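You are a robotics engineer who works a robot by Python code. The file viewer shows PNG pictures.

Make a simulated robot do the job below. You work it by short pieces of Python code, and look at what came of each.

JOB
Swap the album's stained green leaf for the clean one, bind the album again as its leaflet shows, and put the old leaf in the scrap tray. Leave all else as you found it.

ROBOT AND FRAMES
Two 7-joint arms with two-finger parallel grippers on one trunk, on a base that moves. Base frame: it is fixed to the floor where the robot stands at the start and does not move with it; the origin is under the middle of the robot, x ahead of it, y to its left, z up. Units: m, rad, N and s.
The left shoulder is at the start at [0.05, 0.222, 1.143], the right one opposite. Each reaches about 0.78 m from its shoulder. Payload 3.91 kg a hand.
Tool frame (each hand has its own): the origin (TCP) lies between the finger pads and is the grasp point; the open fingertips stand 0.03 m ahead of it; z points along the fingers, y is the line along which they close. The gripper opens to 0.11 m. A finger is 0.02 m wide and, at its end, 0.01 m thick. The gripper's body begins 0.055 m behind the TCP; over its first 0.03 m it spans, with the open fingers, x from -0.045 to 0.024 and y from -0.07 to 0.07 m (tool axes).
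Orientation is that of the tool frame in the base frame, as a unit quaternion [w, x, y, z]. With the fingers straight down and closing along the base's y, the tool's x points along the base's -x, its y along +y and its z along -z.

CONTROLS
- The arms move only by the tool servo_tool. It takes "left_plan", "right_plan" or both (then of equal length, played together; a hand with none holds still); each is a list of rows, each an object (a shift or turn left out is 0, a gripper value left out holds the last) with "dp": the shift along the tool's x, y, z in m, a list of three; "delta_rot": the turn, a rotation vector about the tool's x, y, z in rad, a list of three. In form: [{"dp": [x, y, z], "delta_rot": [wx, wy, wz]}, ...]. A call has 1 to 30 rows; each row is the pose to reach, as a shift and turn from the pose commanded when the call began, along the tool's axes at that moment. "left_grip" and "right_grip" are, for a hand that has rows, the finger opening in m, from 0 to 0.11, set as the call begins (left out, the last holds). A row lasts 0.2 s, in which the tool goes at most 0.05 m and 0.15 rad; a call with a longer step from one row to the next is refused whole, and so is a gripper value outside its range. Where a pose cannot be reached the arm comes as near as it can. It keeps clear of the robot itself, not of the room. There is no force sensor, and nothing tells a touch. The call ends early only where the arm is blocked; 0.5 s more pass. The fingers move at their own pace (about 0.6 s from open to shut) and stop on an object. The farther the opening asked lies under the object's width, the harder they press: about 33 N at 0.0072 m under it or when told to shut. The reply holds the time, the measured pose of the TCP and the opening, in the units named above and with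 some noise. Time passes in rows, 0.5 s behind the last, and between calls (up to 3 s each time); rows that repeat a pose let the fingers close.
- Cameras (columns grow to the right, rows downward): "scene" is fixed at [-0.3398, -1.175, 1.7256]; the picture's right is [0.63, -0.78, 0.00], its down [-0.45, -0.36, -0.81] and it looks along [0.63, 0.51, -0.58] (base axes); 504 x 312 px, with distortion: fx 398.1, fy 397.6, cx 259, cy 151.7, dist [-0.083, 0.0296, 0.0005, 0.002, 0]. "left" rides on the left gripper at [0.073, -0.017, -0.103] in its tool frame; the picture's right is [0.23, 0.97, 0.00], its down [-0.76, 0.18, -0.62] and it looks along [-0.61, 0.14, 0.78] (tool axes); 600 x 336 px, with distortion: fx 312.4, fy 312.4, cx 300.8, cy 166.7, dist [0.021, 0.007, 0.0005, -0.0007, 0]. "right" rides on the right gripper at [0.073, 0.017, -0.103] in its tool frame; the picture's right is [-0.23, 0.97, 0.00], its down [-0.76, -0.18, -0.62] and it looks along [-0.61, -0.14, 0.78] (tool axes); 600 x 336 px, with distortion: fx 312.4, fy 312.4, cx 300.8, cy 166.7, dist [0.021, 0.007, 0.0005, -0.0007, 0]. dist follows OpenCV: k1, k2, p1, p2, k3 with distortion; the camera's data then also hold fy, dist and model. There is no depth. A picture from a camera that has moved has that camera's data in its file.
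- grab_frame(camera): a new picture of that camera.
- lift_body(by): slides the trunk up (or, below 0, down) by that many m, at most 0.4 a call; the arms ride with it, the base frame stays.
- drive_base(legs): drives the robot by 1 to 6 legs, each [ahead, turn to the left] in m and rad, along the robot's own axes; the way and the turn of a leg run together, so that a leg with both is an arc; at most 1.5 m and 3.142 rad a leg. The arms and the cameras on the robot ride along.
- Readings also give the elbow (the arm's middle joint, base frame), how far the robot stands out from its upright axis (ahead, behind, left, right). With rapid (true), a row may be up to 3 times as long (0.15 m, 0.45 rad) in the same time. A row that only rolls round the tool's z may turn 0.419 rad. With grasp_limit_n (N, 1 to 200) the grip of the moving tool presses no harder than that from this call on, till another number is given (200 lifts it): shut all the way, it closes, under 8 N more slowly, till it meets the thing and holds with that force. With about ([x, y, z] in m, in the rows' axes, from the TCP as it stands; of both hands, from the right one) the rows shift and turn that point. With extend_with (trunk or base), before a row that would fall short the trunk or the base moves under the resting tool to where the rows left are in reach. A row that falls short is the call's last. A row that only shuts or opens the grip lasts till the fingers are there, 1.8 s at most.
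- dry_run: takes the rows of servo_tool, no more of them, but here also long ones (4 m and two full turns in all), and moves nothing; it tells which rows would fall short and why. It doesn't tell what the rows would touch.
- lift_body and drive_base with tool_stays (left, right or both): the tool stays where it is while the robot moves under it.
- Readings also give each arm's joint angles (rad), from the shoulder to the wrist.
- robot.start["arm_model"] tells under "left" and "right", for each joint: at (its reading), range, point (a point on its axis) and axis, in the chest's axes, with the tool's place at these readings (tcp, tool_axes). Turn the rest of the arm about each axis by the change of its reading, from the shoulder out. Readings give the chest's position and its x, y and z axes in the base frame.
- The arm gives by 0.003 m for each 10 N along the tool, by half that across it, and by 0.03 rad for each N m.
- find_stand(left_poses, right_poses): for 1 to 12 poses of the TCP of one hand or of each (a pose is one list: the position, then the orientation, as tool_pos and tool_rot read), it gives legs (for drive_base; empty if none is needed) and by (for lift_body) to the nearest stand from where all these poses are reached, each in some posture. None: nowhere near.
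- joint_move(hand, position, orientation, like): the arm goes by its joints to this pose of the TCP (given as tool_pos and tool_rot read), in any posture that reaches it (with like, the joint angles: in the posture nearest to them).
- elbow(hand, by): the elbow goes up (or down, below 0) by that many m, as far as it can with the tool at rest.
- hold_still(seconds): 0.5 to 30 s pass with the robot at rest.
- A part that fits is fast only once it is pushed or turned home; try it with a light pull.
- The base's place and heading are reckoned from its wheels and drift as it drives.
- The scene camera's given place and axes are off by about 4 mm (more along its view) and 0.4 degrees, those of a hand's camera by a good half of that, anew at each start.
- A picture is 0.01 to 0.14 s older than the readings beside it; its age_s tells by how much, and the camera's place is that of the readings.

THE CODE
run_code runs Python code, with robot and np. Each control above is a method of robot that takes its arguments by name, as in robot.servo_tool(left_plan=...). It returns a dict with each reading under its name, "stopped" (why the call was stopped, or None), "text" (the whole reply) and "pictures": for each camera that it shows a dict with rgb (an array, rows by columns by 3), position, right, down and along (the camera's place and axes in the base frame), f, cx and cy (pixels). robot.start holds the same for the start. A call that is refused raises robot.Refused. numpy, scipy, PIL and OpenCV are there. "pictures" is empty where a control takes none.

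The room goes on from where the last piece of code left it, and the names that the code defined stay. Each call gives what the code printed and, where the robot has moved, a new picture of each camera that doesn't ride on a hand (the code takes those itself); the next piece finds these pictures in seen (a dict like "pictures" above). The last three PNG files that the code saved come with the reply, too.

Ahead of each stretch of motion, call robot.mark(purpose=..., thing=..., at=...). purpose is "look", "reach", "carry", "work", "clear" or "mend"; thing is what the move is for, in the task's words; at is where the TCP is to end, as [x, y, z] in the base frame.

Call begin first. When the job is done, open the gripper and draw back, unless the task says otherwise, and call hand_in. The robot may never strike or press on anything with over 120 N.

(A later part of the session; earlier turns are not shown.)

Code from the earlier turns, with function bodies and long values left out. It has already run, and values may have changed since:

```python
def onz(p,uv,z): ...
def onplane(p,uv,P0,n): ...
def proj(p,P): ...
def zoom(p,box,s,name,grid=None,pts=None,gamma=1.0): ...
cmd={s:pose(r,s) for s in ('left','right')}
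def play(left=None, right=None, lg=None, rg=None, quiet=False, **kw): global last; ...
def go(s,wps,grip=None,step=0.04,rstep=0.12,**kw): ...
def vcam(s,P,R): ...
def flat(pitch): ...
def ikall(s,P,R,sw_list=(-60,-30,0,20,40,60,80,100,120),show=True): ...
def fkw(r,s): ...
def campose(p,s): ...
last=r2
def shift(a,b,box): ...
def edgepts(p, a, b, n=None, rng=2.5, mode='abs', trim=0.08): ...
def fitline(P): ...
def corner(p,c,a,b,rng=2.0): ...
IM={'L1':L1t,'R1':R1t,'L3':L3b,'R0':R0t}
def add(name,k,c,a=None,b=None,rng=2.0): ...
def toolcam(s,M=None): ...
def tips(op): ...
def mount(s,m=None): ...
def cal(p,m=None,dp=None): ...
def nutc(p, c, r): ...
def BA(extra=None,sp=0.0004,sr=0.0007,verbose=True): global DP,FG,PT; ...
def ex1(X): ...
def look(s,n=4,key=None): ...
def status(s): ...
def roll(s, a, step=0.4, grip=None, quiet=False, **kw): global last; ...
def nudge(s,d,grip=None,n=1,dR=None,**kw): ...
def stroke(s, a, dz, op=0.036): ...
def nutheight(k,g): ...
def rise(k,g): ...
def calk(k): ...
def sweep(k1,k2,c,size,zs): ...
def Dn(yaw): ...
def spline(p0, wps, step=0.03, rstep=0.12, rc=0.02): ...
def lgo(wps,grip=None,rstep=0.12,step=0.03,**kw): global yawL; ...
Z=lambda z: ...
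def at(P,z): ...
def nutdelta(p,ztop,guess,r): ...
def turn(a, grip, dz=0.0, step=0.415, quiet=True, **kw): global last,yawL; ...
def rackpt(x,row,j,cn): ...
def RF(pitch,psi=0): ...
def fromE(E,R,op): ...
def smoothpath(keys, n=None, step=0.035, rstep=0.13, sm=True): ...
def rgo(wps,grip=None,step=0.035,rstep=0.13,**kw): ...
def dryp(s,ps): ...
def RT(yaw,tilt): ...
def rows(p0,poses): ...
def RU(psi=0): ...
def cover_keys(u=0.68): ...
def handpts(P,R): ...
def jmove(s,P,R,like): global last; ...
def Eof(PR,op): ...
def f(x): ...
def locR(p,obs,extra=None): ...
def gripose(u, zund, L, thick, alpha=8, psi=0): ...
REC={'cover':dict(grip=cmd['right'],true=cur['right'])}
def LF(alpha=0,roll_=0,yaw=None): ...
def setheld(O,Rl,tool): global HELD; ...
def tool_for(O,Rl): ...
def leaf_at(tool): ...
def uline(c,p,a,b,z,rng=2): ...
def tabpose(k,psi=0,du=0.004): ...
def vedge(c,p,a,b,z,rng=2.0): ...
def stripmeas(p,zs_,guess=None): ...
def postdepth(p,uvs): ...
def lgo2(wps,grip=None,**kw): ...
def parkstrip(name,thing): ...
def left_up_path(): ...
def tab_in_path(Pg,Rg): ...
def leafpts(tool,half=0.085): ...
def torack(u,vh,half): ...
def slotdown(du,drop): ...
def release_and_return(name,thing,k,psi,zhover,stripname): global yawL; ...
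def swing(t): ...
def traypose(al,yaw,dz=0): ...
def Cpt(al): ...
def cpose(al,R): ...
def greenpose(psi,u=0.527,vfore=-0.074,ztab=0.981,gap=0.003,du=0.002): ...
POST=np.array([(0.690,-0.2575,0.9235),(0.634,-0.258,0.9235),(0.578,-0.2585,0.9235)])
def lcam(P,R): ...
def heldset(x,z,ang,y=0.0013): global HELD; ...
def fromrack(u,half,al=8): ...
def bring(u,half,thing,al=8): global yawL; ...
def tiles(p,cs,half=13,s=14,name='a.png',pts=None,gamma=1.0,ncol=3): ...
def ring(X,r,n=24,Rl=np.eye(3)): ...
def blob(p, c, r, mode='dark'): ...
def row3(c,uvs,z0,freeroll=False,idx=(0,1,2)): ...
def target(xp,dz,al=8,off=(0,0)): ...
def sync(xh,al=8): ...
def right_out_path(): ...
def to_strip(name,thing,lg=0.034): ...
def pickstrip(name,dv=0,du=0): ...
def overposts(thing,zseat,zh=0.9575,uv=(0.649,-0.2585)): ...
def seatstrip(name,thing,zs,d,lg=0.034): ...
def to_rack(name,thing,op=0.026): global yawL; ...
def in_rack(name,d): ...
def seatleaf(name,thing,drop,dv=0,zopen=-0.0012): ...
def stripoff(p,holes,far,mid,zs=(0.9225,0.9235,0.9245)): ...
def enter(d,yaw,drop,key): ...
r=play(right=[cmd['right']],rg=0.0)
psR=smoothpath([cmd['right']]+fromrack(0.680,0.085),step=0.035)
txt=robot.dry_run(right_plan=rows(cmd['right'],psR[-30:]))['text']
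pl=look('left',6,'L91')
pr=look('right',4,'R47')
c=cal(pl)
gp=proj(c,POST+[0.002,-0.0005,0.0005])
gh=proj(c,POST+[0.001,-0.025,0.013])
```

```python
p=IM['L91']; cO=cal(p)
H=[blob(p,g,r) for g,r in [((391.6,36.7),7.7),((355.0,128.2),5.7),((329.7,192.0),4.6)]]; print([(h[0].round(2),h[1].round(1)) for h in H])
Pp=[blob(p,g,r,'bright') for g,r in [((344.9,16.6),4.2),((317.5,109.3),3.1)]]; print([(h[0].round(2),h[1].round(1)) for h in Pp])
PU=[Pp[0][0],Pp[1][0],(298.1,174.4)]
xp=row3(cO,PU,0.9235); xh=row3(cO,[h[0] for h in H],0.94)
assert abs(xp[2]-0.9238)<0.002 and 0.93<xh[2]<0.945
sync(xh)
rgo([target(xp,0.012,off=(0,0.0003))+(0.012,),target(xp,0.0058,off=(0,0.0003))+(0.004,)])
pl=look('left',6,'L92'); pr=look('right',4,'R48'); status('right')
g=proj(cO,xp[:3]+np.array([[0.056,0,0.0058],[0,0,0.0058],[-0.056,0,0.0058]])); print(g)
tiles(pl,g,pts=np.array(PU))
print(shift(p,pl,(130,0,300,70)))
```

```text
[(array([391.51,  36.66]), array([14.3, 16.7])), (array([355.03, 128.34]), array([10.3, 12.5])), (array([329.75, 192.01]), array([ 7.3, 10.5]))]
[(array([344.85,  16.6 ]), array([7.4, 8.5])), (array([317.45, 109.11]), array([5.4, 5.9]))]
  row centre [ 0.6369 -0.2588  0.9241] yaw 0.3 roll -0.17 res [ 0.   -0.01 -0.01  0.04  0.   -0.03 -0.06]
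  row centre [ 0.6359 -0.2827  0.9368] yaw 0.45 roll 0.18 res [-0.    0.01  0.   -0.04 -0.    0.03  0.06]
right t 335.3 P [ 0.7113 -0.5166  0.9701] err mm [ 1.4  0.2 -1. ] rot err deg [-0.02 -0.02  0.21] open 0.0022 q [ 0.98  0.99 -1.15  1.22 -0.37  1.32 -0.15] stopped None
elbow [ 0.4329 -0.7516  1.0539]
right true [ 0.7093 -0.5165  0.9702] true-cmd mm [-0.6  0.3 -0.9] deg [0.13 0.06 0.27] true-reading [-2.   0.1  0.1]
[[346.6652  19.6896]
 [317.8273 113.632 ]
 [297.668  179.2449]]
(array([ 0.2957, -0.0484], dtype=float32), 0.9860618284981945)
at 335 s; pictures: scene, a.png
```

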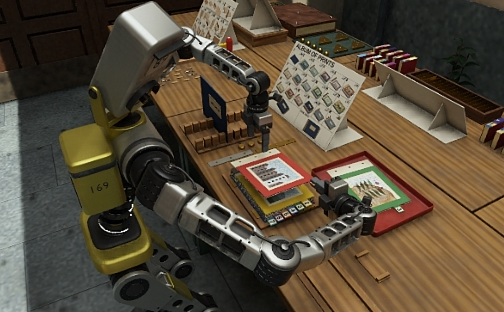

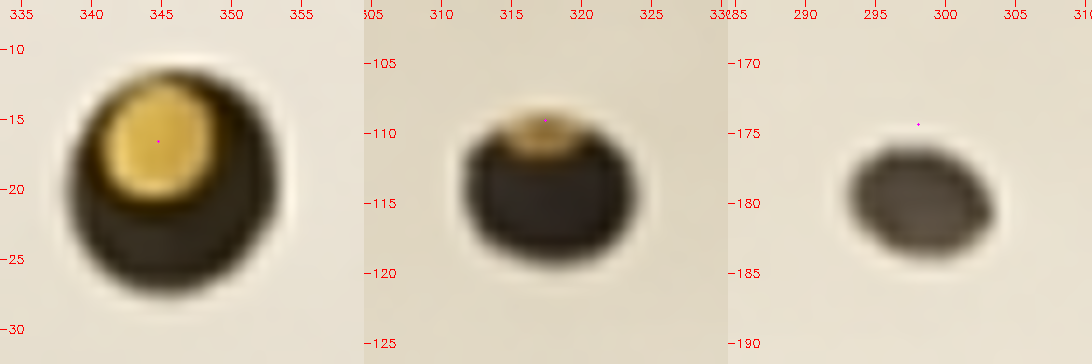

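```python
HU=np.array([(345.9,19.6),(317.7,114.0),(298.2,180.0)])-[0.1,0]
xh2=row3(cO,HU,0.93); print((xh2-xp)[:3]*1000, np.degrees(xh2[3]-xp[3]))
assert np.abs((xh2-xp)[:2]).max()<0.0015
sync(xh2)
play(right=[target(xp,0.004),target(xp,0.0005),target(xp,-0.003)])
pl=look('left',6,'L93'); pr=look('right',4,'R49'); status('right')
tiles(pl,PU,pts=np.array(PU))
```

```text
row centre [ 0.637  -0.2586  0.9306] yaw 0.44 roll -0.1 res [-0.03 -0.02  0.08  0.05 -0.04 -0.03 -0.03]
[0.0693 0.1485 6.509 ] 0.14131609100178885
right t 336.5 P [ 0.7106 -0.5177  0.9595] err mm [ 1.4 -0.6 -2.1] rot err deg [-0.19 -0.   -0.05] open 0.0022 q [ 0.96  0.98 -1.15  1.21 -0.37  1.32 -0.17] stopped None
right true [ 0.7093 -0.5169  0.9623] true-cmd mm [0.1 0.2 0.7] deg [-0.08  0.02  0.04] true-reading [-1.3  0.8  2.8]
at 337 s; pictures: scene, a.png
```

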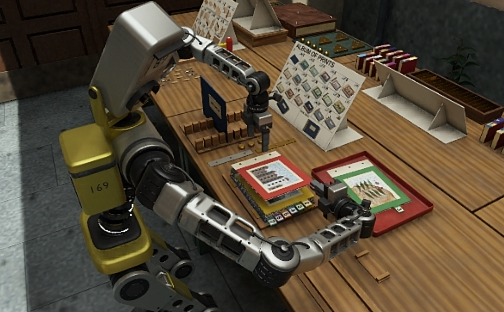

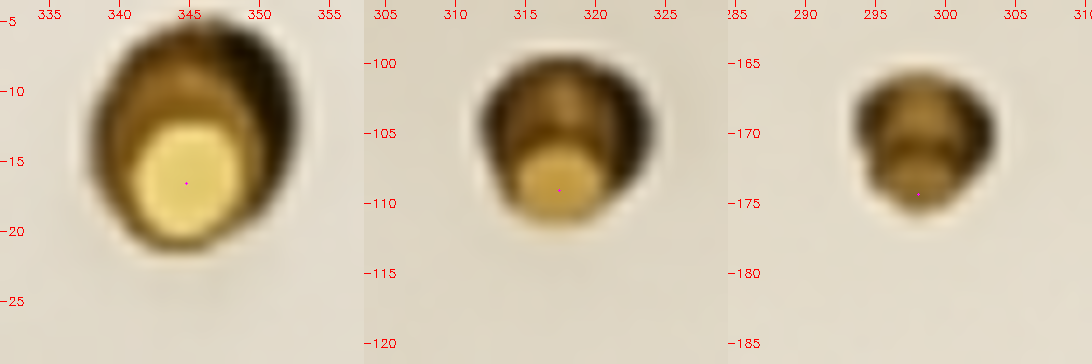

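```python
seatleaf('red','red leaf',0.015,0.0002,zopen=-0.002)
```

```text
right t 337.9 P [ 0.7086 -0.5164  0.9455] err mm [-0.6  0.6 -1.1] rot err deg [-0.19 -0.   -0.05] open 0.0022 q [ 0.94  0.96 -1.15  1.18 -0.37  1.33 -0.21] stopped None
right true [ 0.7081 -0.5167  0.9465] true-cmd mm [-1.1  0.3 -0.2] deg [-0.2  -0.09  0.04] true-reading [-0.5 -0.3  1. ]
right t 338.8 P [ 0.7099 -0.5167  0.9443] err mm [ 0.7  0.3 -0.3] rot err deg [ 0.   -0.13 -0.04] open 0.088 q [ 0.94  0.96 -1.15  1.17 -0.37  1.33 -0.22] stopped None
right true [ 0.709  -0.5169  0.9455] true-cmd mm [-0.2  0.   0.8] deg [ 0.2  -0.26  0.15] true-reading [-0.9 -0.2  1.2]
at 339 s; pictures: scene, a.png, b.png, c.png
```

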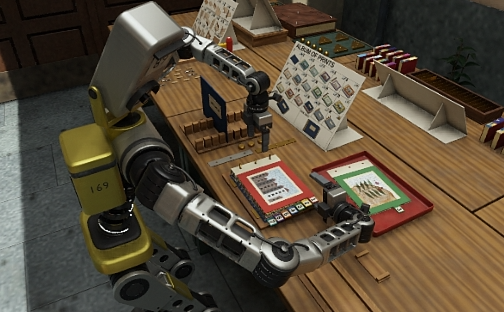

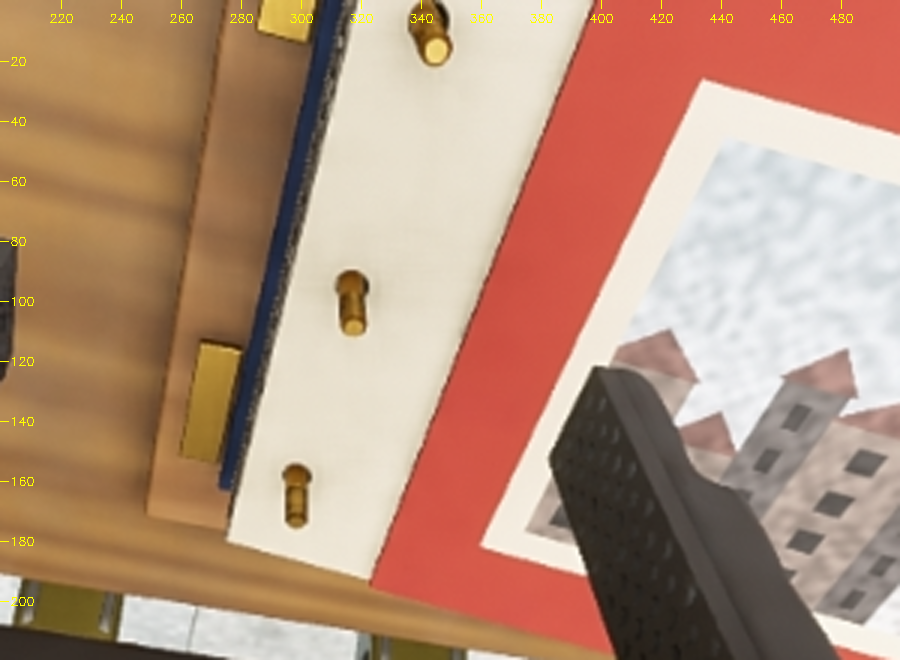

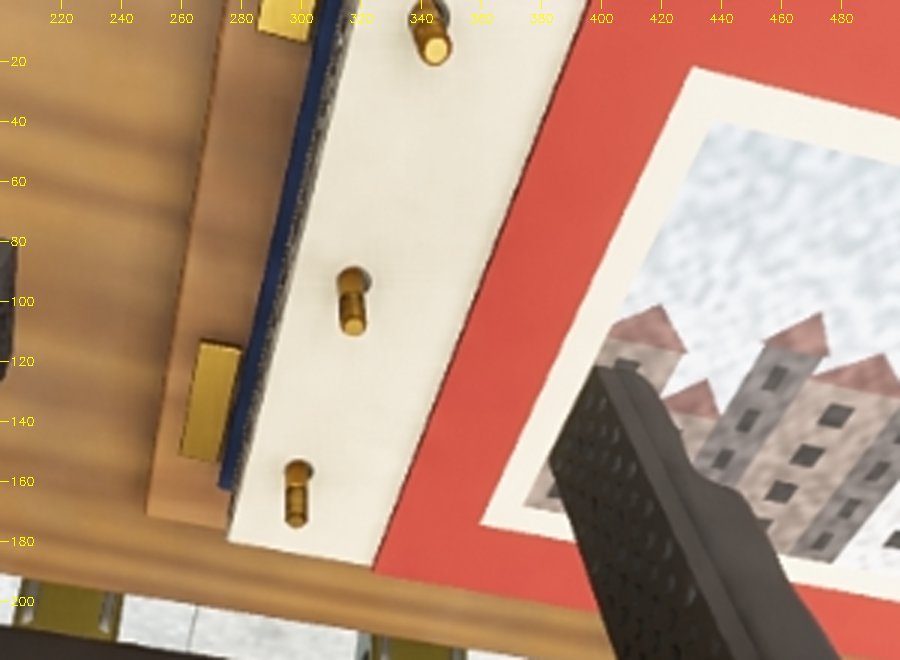

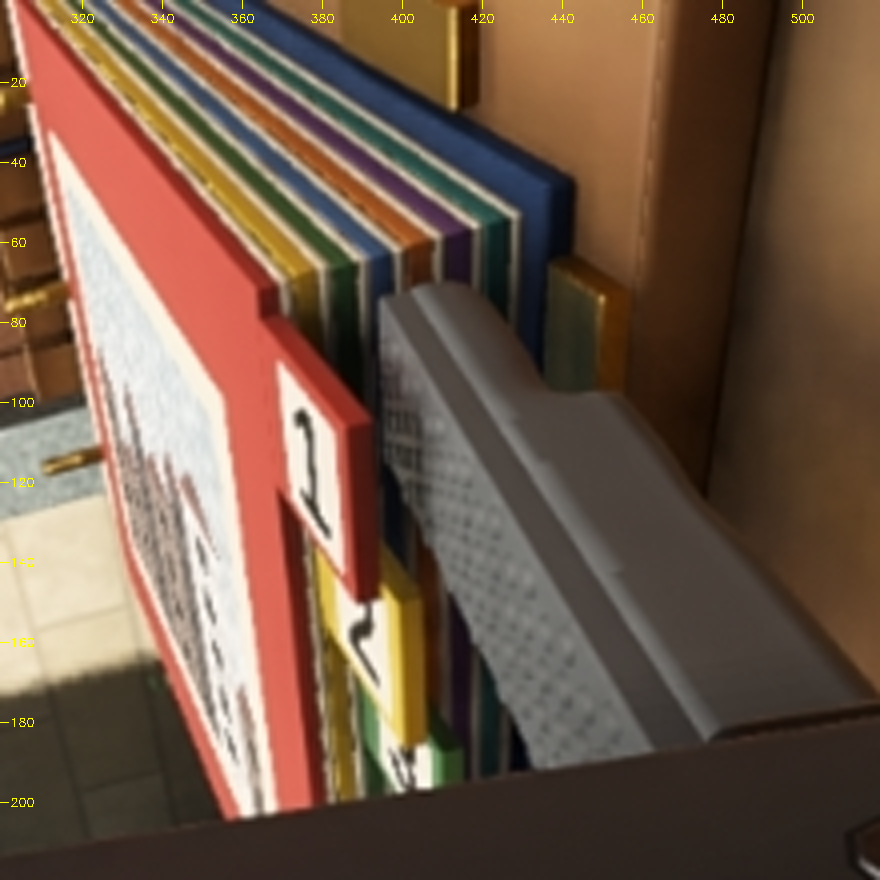

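```python
to_strip('s1','top spacer strip')
pl=look('left',4,'L94'); status('left'); stripmeas(pl,0.8637)
zoom(pl,(100,0,500,230),3,'a.png',20)
```

```text
left t 341.3 P [ 0.6082 -0.1419  0.8992] err mm [-0.8  0.1  1.7] rot err deg [ 0.1  -0.08 -0.13] open 0.0335 q [ 1.92  0.56 -2.21  1.91 -1.42  1.08  1.18] stopped None
right t 341.3 P [ 0.7005 -0.5291  1.0213] err mm [0.5 0.9 1.3] rot err deg [-0.15  0.2  -0.  ] open 0.088 q [ 0.95  1.09 -1.03  1.36 -0.34  1.28 -0.49] stopped None
left true [ 0.6082 -0.1402  0.8969] true-cmd mm [-0.8  1.8 -0.6] deg [ 0.05 -0.04 -0.12] true-reading [ 0.   1.8 -2.3]
strip edges rel. fingertip centre mm [ 13.68 -13.83] centre -0.08 width 27.52
at 341 s; pictures: scene, a.png
```

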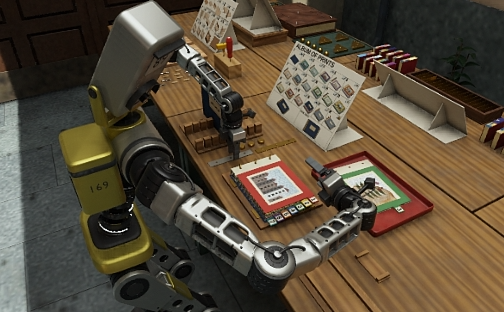

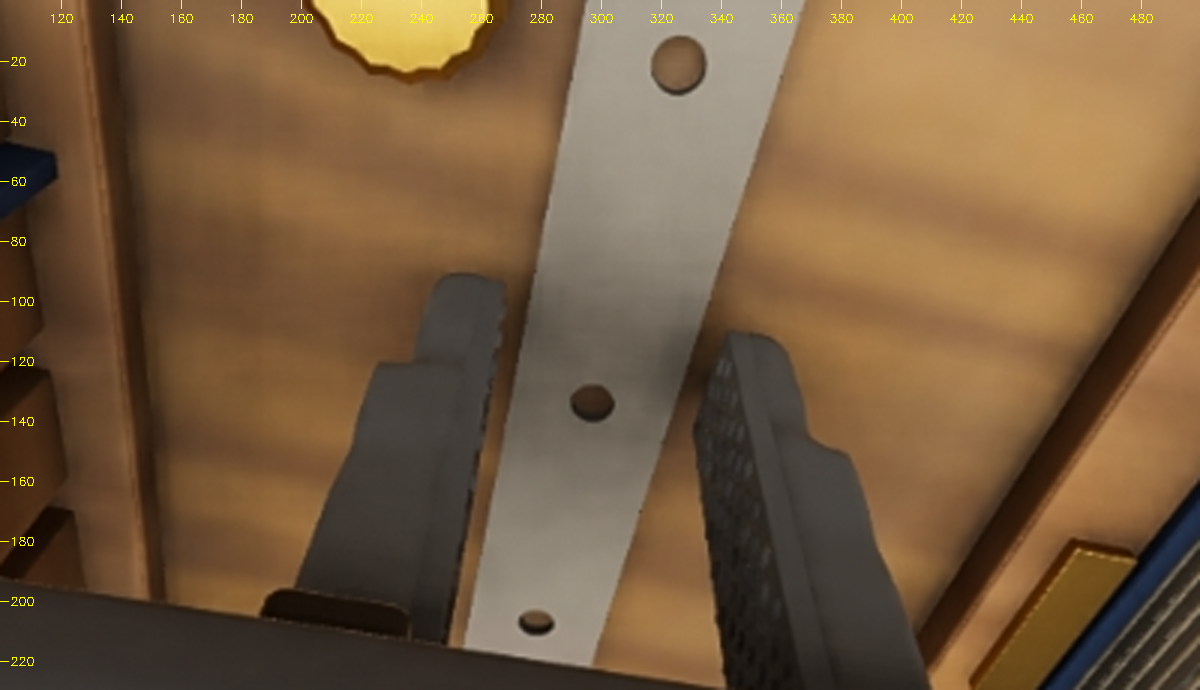

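```python
o=pickstrip('s1',0.0,0.0008)
zoom(IM['s1_regrip'],(100,0,500,230),3,'b.png',20)
assert 0.0255<o<0.028
overposts('top spacer strip',0.9332,uv=(0.649,-0.2595),zh=0.958)
pl=look('left',6,'L95'); status('left')
tiles(pl,[(325,30),(295,143),(276,214)],half=14,s=14)
zoom(pl,(100,0,500,230),3,'c.png',20)
```

```text
left t 342.5 P [ 0.6088 -0.1425  0.8915] err mm [-1.  -0.5  1.7] rot err deg [-0.01 -0.11  0.23] open 0.027 q [ 1.9   0.55 -2.22  1.9  -1.44  1.07  1.19] stopped None
left true [ 0.6094 -0.1399  0.8913] true-cmd mm [-0.4  2.1  1.5] deg [ 0.05 -0.08  0.26] true-reading [ 0.6  2.6 -0.2]
left t 345.3 P [ 0.6485 -0.2615  0.9592] err mm [-0.5 -2.   1.2] rot err deg [ 0.02 -0.22  0.34] open 0.027 q [ 1.93  0.2  -2.03  1.57 -1.21  1.23  1.19] stopped None
left true [ 0.6486 -0.2576  0.9588] true-cmd mm [-0.4  1.9  0.8] deg [-0.   -0.11  0.28] true-reading [ 0.1  3.9 -0.4]
at 345 s; pictures: scene, b.png, a.png, c.png
```

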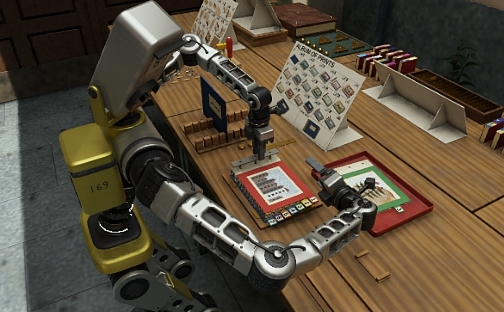

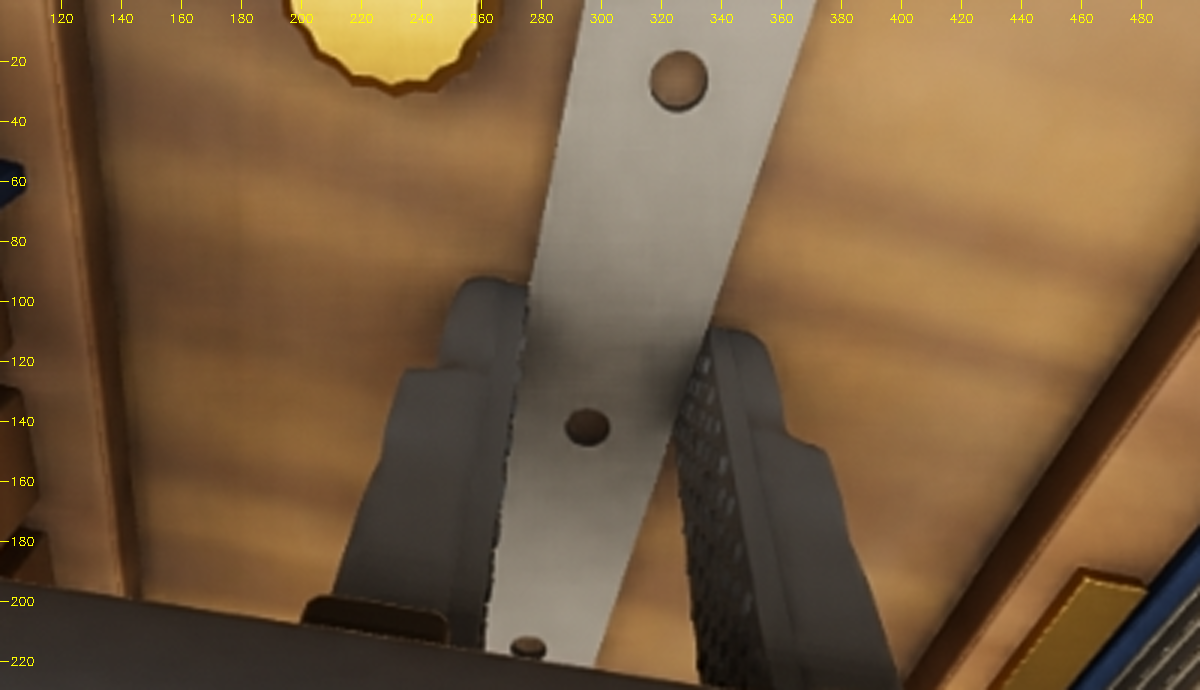

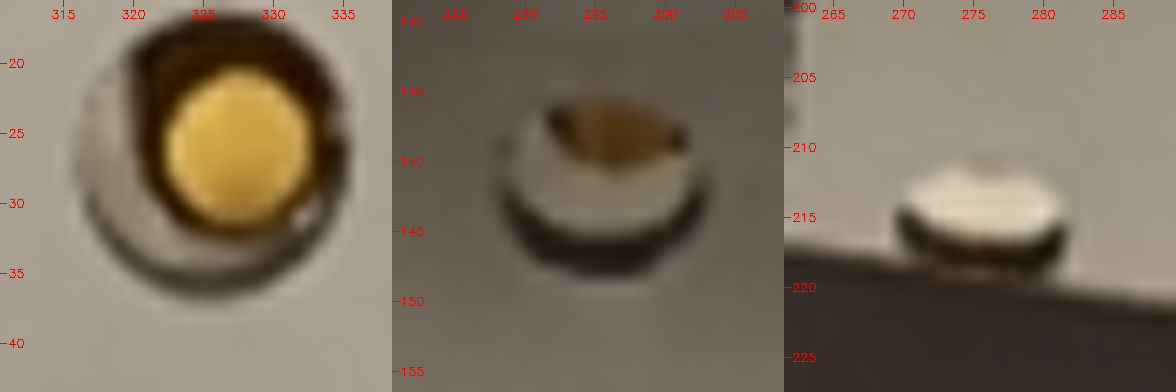

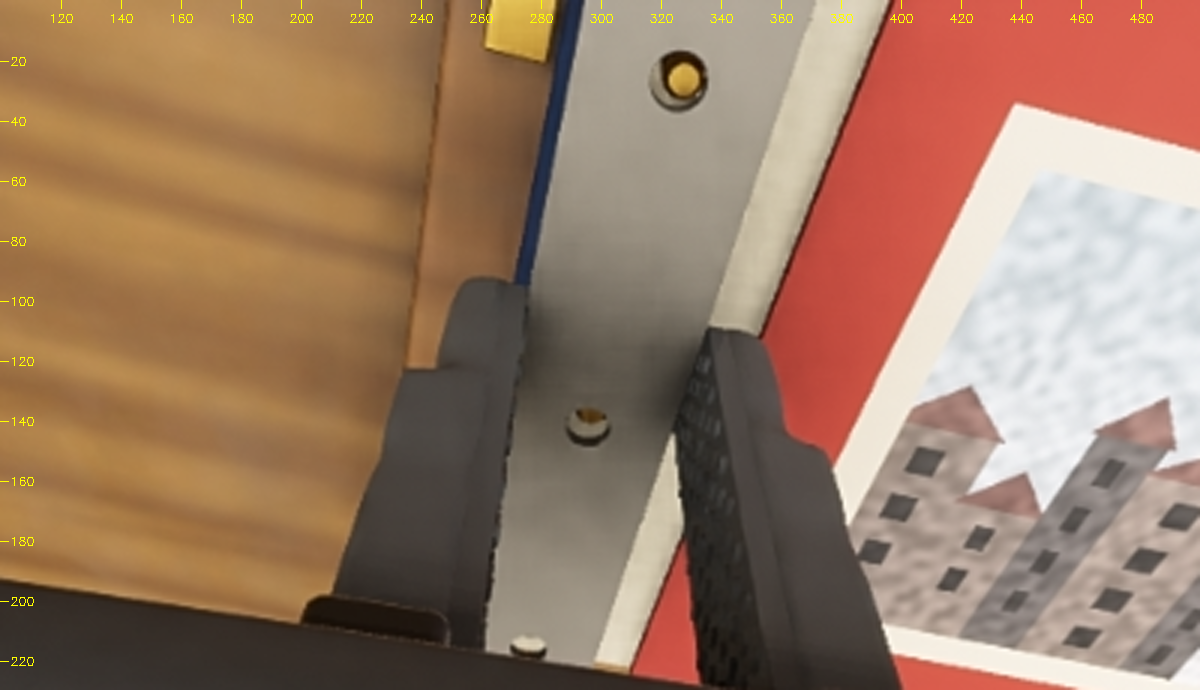

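```python
stripoff(pl,[(325.6,26.5),(295.5,141.9),(275.7,215.5)],(327.6,26.0),(296.5,137.4))
```

```text
row centre [ 0.6365 -0.257   0.9308] yaw 0.84 roll 0.48 res [ 0.08  0.02 -0.2  -0.05  0.12  0.03  0.  ]
strip top rel tcp [-12.0349   0.584  -28.0359]
0.9225 [-1.65 -1.72 -8.3 ] [-2.55 -0.97 -8.3 ]
0.9235 [-1.42 -1.6  -7.3 ] [-1.92 -0.85 -7.3 ]
0.9245 [-1.19 -1.48 -6.3 ] [-1.28 -0.73 -6.3 ]
at 345 s; pictures: none, as the robot has not moved
```

```python
pl=enter((-0.0011,-0.0006),-0.55,0.0085,'L96')
```

```text
left t 346.2 P [ 0.6458 -0.2604  0.95  ] err mm [-2.1 -0.3  0.5] rot err deg [-0.01 -0.1  -0.17] open 0.027 q [ 1.91  0.2  -2.04  1.58 -1.23  1.22  1.19] stopped None
left true [ 0.6469 -0.2599  0.9496] true-cmd mm [-1.   0.2  0.1] deg [ 0.09 -0.08  0.07] true-reading [ 1.1  0.5 -0.4]
at 346 s; pictures: scene, a.png
```

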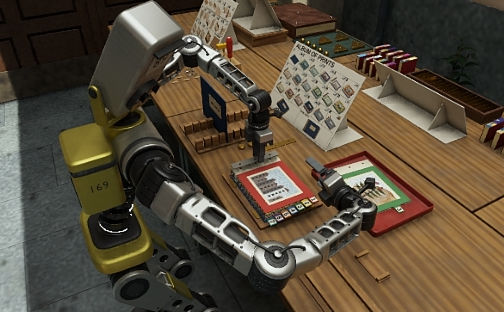

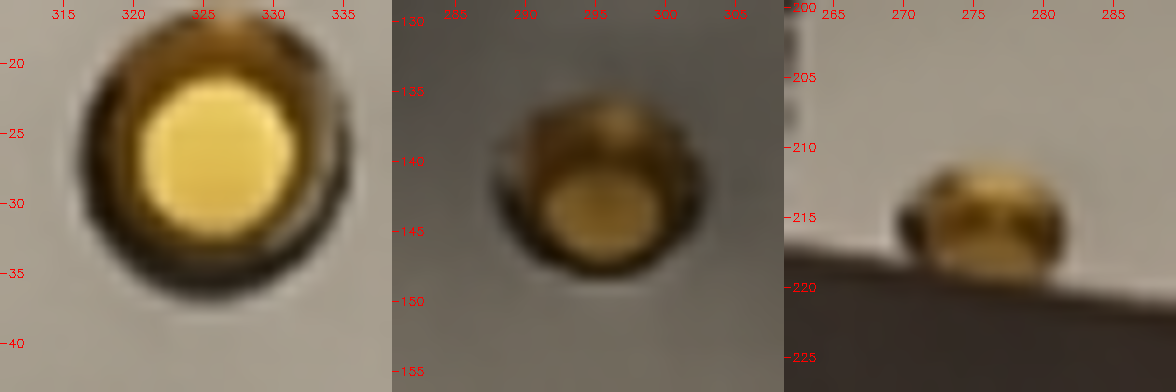

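```python
seatstrip('s1','top spacer strip',0.9343,(0.0002,0.0))
```

```text
left t 347.4 P [ 0.6487 -0.2596  0.939 ] err mm [0.6 0.5 4.7] rot err deg [-0.14 -0.01 -0.03] open 0.027 q [ 1.91  0.19 -2.06  1.58 -1.22  1.18  1.18] stopped None
left true [ 0.6476 -0.2591  0.9404] true-cmd mm [-0.5  1.   6.1] deg [-0.12 -0.02 -0.02] true-reading [-1.1  0.5  1.4]
at 348 s; pictures: scene, a.png, b.png
```

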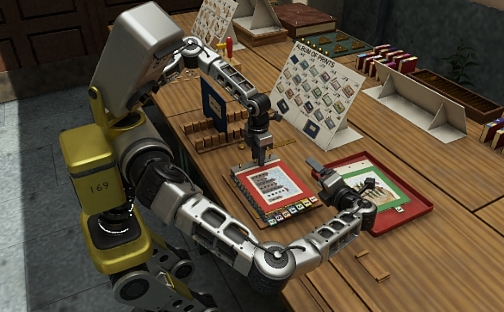

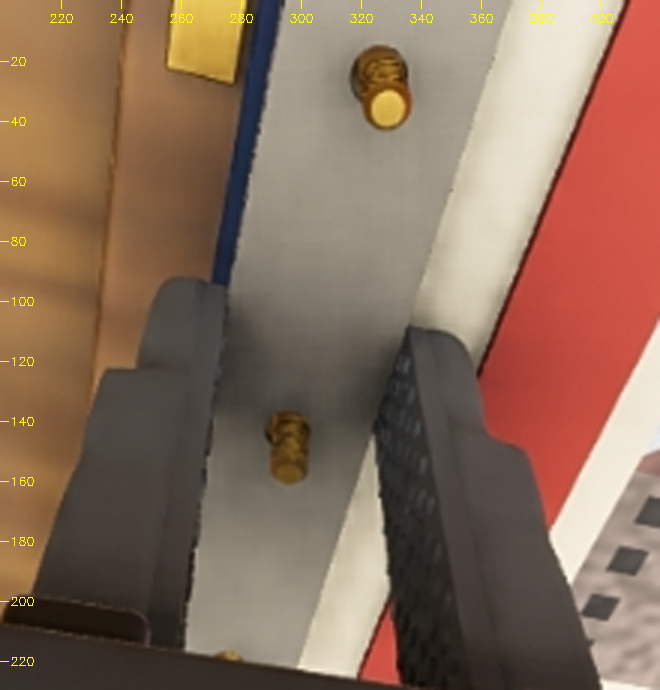

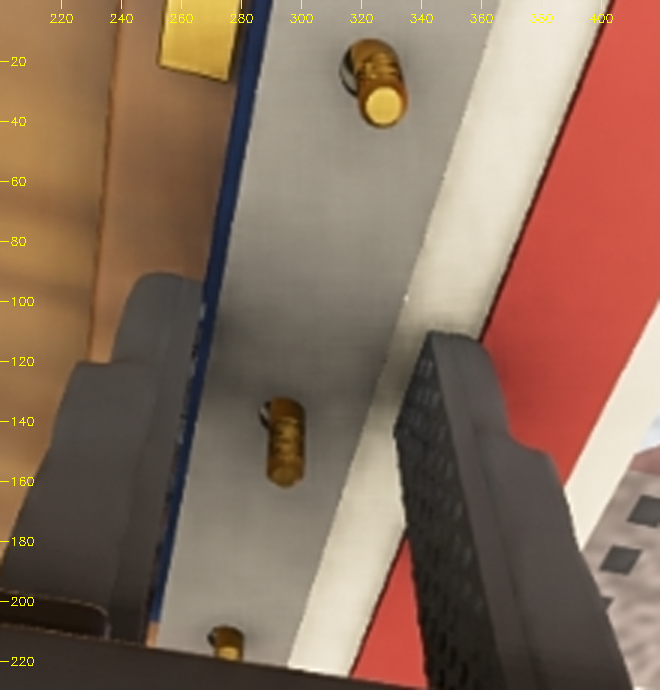

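```python
p=look('left',6,'L97'); status('left'); c=cal(p)
print(last['text'][:600])
tiles(p,[(325,28),(294,148),(275,213)],half=18,s=11)
zoom(p,(0,0,600,336),2,'b.png',40)
pr=look('right',6,'R50'); zoom(pr,(0,0,600,336),2,'c.png',40)
```

```text
left true [ 0.647  -0.2593  0.9364] true-cmd mm [-1.1  0.8  2.1] deg [-0.42 -0.11  0.05] true-reading [ 0.8  0.5 -0.3]
time: 348.0
left_tool_pos: [0.4933, -0.4917, 0.9367]
left_tool_rot: [-0.006, 0.98, -0.201, 0.002]
left_opening: 0.0338
left_joint angles: [1.904, 0.197, -2.065, 1.585, -1.225, 1.175, 1.185]
left_elbow: [0.4783, -0.2244, 1.2347]
right_tool_pos: [0.4379, -0.7604, 1.02]
right_tool_rot: [-0.61, 0.74, -0.001, 0.282]
right_opening: 0.088
right_joint angles: [0.948, 1.094, -1.03, 1.365, -0.337, 1.278, -0.49]
right_elbow: [0.0749, -0.8714, 1.0677]
left joints allow a turn about the tool's z of: [4.189, -2.094]
trunk travel left (down, up): [-0.39, 0.093]
robot x, y, heading: [0.0706, -0.3646, -0.354]
at 348 s; pictures: a.png, b.png, c.png
```

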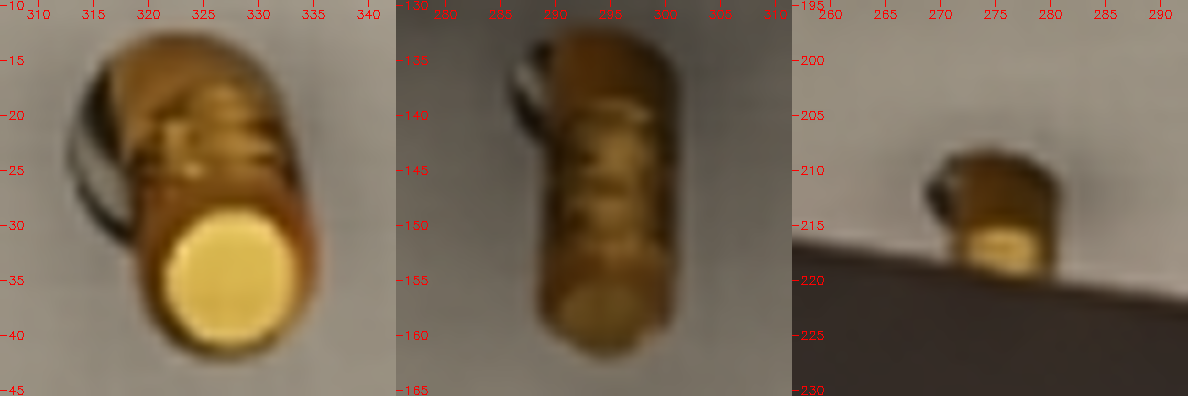

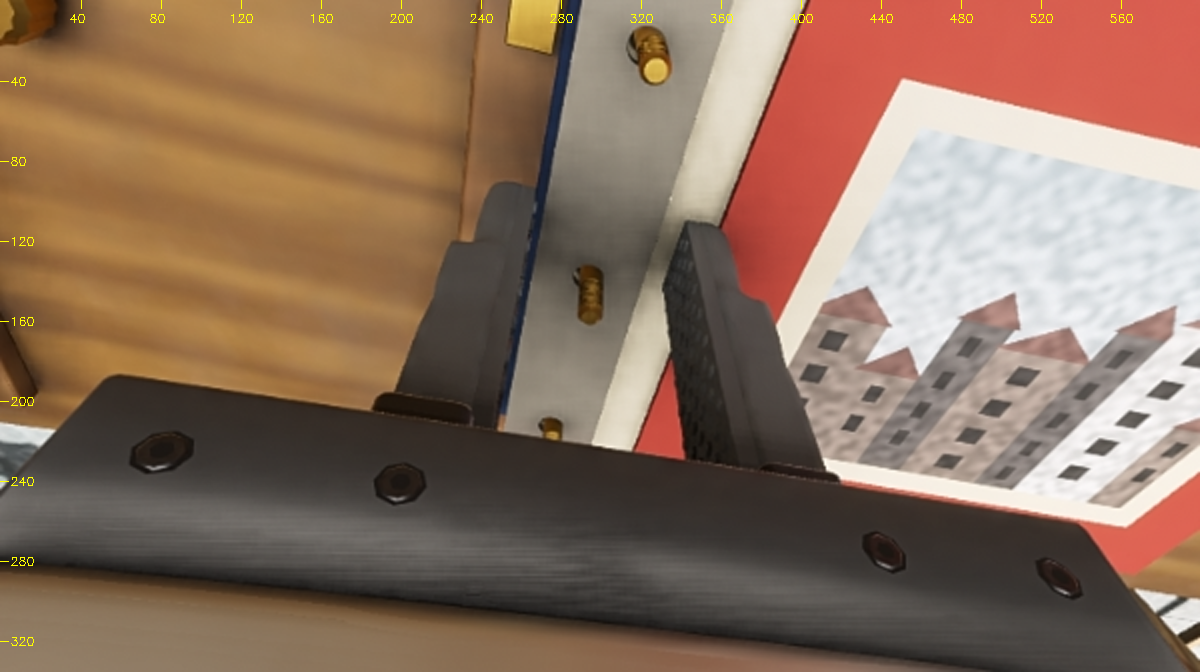

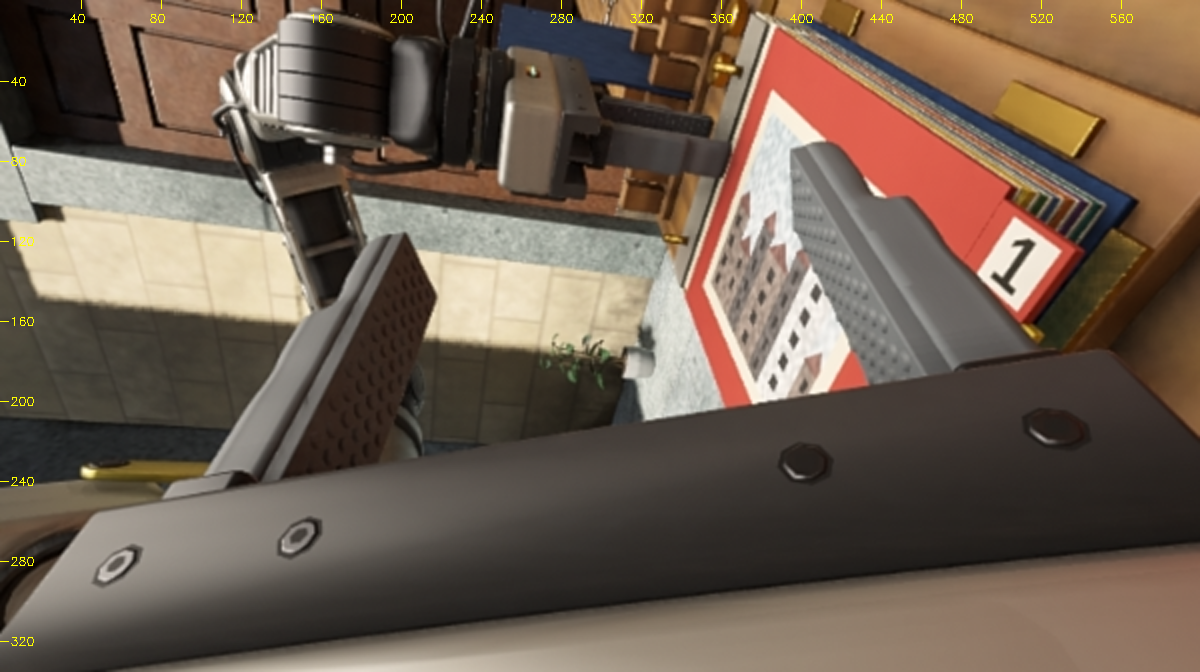

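```python
p=IM['L97']; c=cal(p)
xs=row3(c,[(322.4,22.6),(293.0,138.6),(274.5,211.9)],0.907,True)
xq=row3(c,[(327.4,34.8),(294.5,158.3)],0.9235,False,idx=(0,1))
print('post tops over strip top mm',(xq[2]-xs[2])*1000,'(expected about 16.5 to 17)')
for k in ('L47','L48','L49','L50'):
    q=cal(IM[k]); print(k,q['tcp'])
tiles(IM['L49'],[(325,32),(294,150),(275,213)],half=18,s=11)
zoom(IM['L49'],(200,0,420,230),3,'b.png',20); zoom(p,(200,0,420,230),3,'c.png',20)
```

```text
row centre [ 0.6361 -0.2574  0.9076] yaw 0.31 roll 1.45 res [-0.02 -0.01  0.06  0.01 -0.04 -0.01  0.  ]
  row centre [ 0.6358 -0.2586  0.9234] yaw 0.27 roll -0.0 res [-0. -0.  0. -0. -0.]
post tops over strip top mm 15.845895894843975 (expected about 16.5 to 17)
L47 [ 0.6483 -0.257   0.941 ]
L48 [ 0.6482 -0.2581  0.9331]
L49 [ 0.6467 -0.259   0.9348]
L50 [ 0.6468 -0.2584  0.9644]
at 348 s; pictures: a.png, b.png, c.png
```

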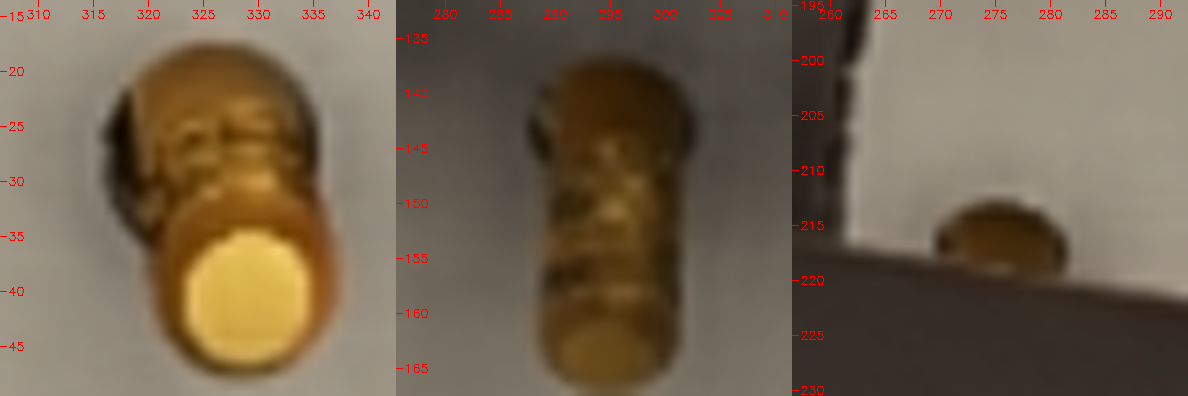

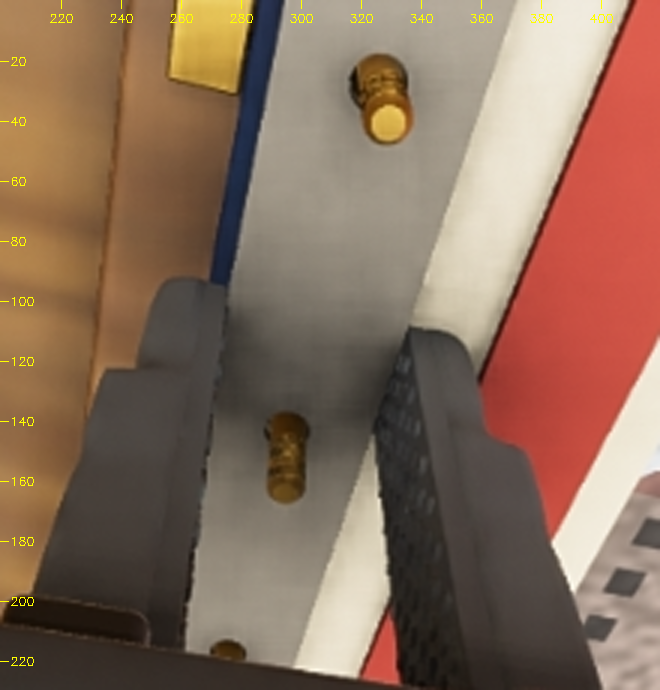

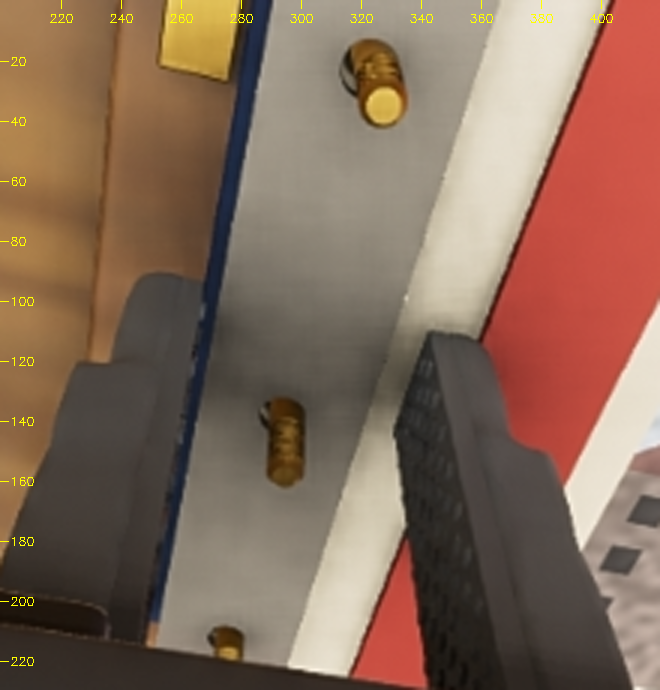

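```python
to_rack('cover','front cover')
pr=look('right',4,'R51'); status('right'); pl=look('left',4,'L98')
zoom(pr,(150,0,450,230),4,'a.png',10); zoom(pl,(0,0,600,336),2,'c.png',40)
print(REC['cover']['rack_true'][0])
```

```text
[0.27, 0.27, 0.26, 0.25, 0.24, 0.24, 0.25, 0.25, 0.25, 0.25, 0.25, 0.25, 0.25, 0.23, 0.2, 0.17, 0.15, 0.14]
left t 352.1 P [0.6308 0.0351 1.1823] err mm [ 0.8 -4.9  2.3] rot err deg [-0.08  0.09 -0.19] open 0.0338 q [ 2.47  1.14 -1.94  1.86 -1.36  1.55  0.63] stopped None
right t 352.1 P [ 0.6217 -0.102   0.9666] err mm [0.2 2.3 0.4] rot err deg [-0.03  0.12 -0.18] open 0.0258 q [ 1.14  0.25 -1.47  1.56 -1.24  0.34 -0.77] stopped None
[ 0.5406 -0.5641  1.029 ]
right true [ 0.6208 -0.1019  0.9659] true-cmd mm [-0.7  2.3 -0.3] deg [ 0.    0.09 -0.06] true-reading [-0.9  0.1 -0.7]
[ 0.6202 -0.0657  0.9547]
at 352 s; pictures: scene, a.png, c.png
```

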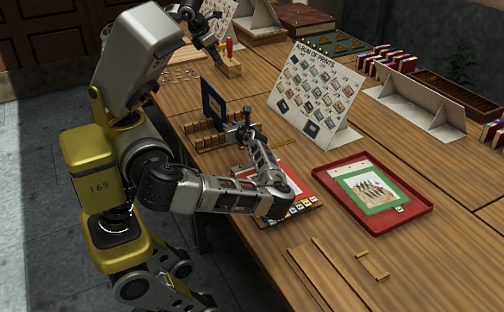

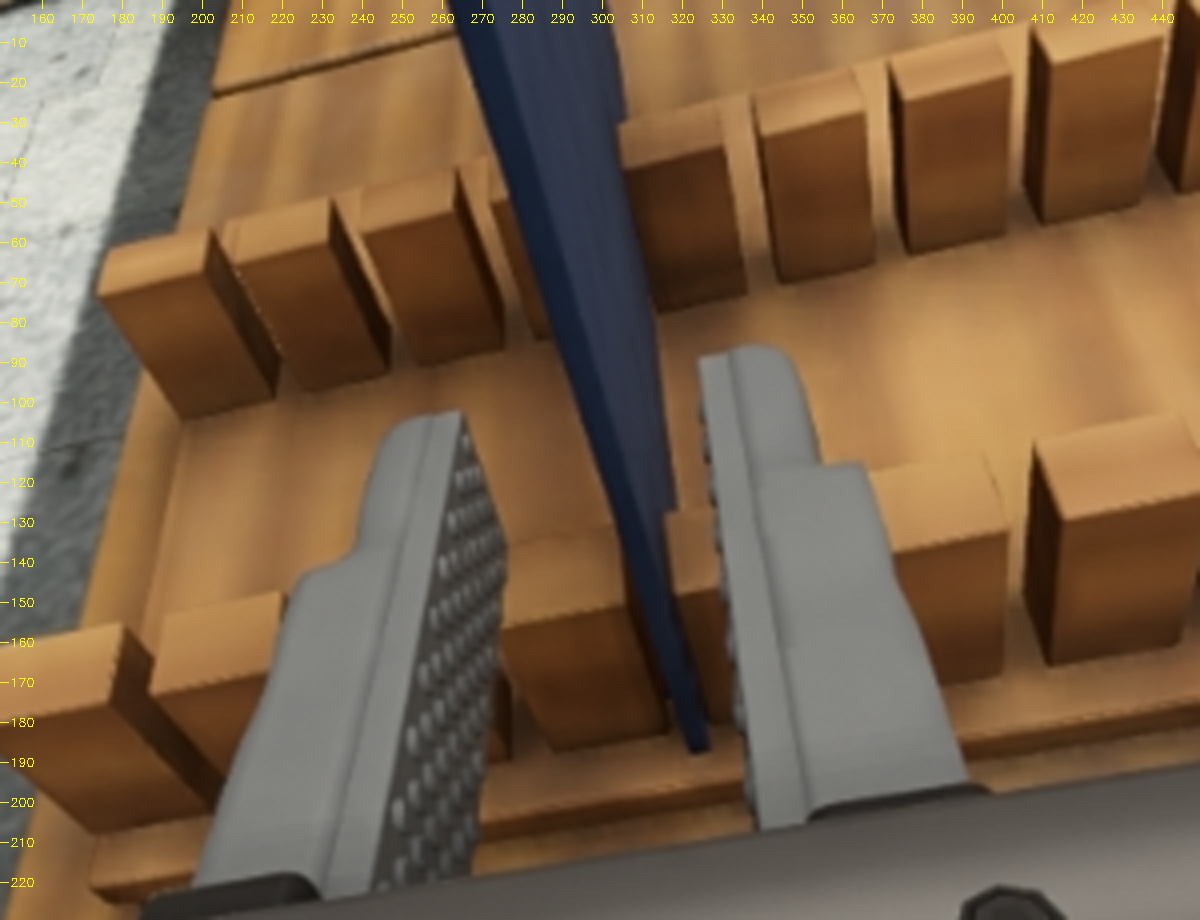

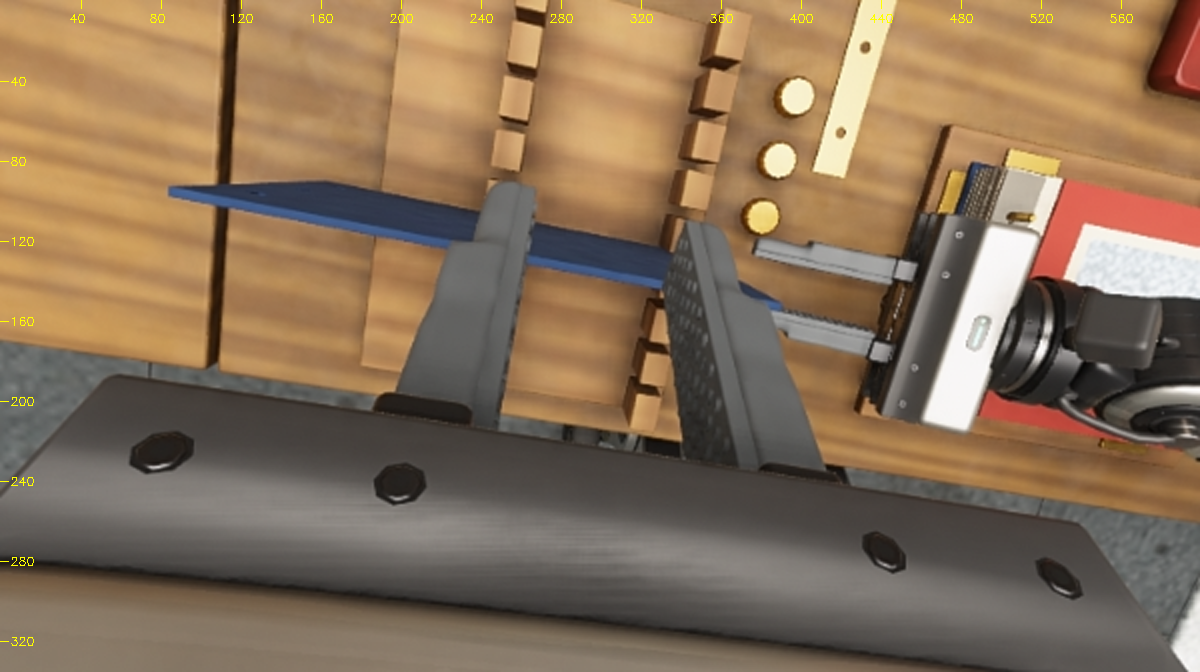

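```python
c=cal(IM['R51']); B=onz(c,(324,187),0.870); print('bottom corner',B)
E=[onplane(c,q,(0,B[1],0),(0,1,0)) for q in [(266.5,0),(281,55),(296,101)]]; print(E)
uc=np.interp(0.952,[e[2] for e in E][::-1],[e[0] for e in E][::-1]); print('edge u at grip height',uc)
Pk,Rk=REC['cover']['rack']; Pk=Pk+[np.clip(uc+0.0006-Pk[0],-0.003,0.003),-0.0012,-0.0005]
go('right',[(Pk-Rk[:,2]*0.01,Rk,0.012),(Pk,Rk,0.005)])
pr=look('right',4,'R52'); status('right')
zoom(pr,(220,0,400,220),4,'a.png',10)
```

```text
bottom corner [ 0.6196 -0.0593  0.87  ]
[array([ 0.6196, -0.0593,  1.0062]), array([ 0.6185, -0.0593,  0.9822]), array([ 0.6188, -0.0593,  0.9546])]
edge u at grip height 0.6188187071190668
right t 353.4 P [ 0.62   -0.0666  0.956 ] err mm [0.6 0.2 0.6] rot err deg [ 0.21  0.07 -0.06] open 0.0258 q [ 1.12  0.13 -1.48  1.44 -1.26  0.32 -0.79] stopped None
right true [ 0.6198 -0.0665  0.9537] true-cmd mm [ 0.4  0.3 -1.6] deg [ 0.14  0.16 -0.02] true-reading [-0.2  0.1 -2.3]
at 353 s; pictures: scene, a.png
```

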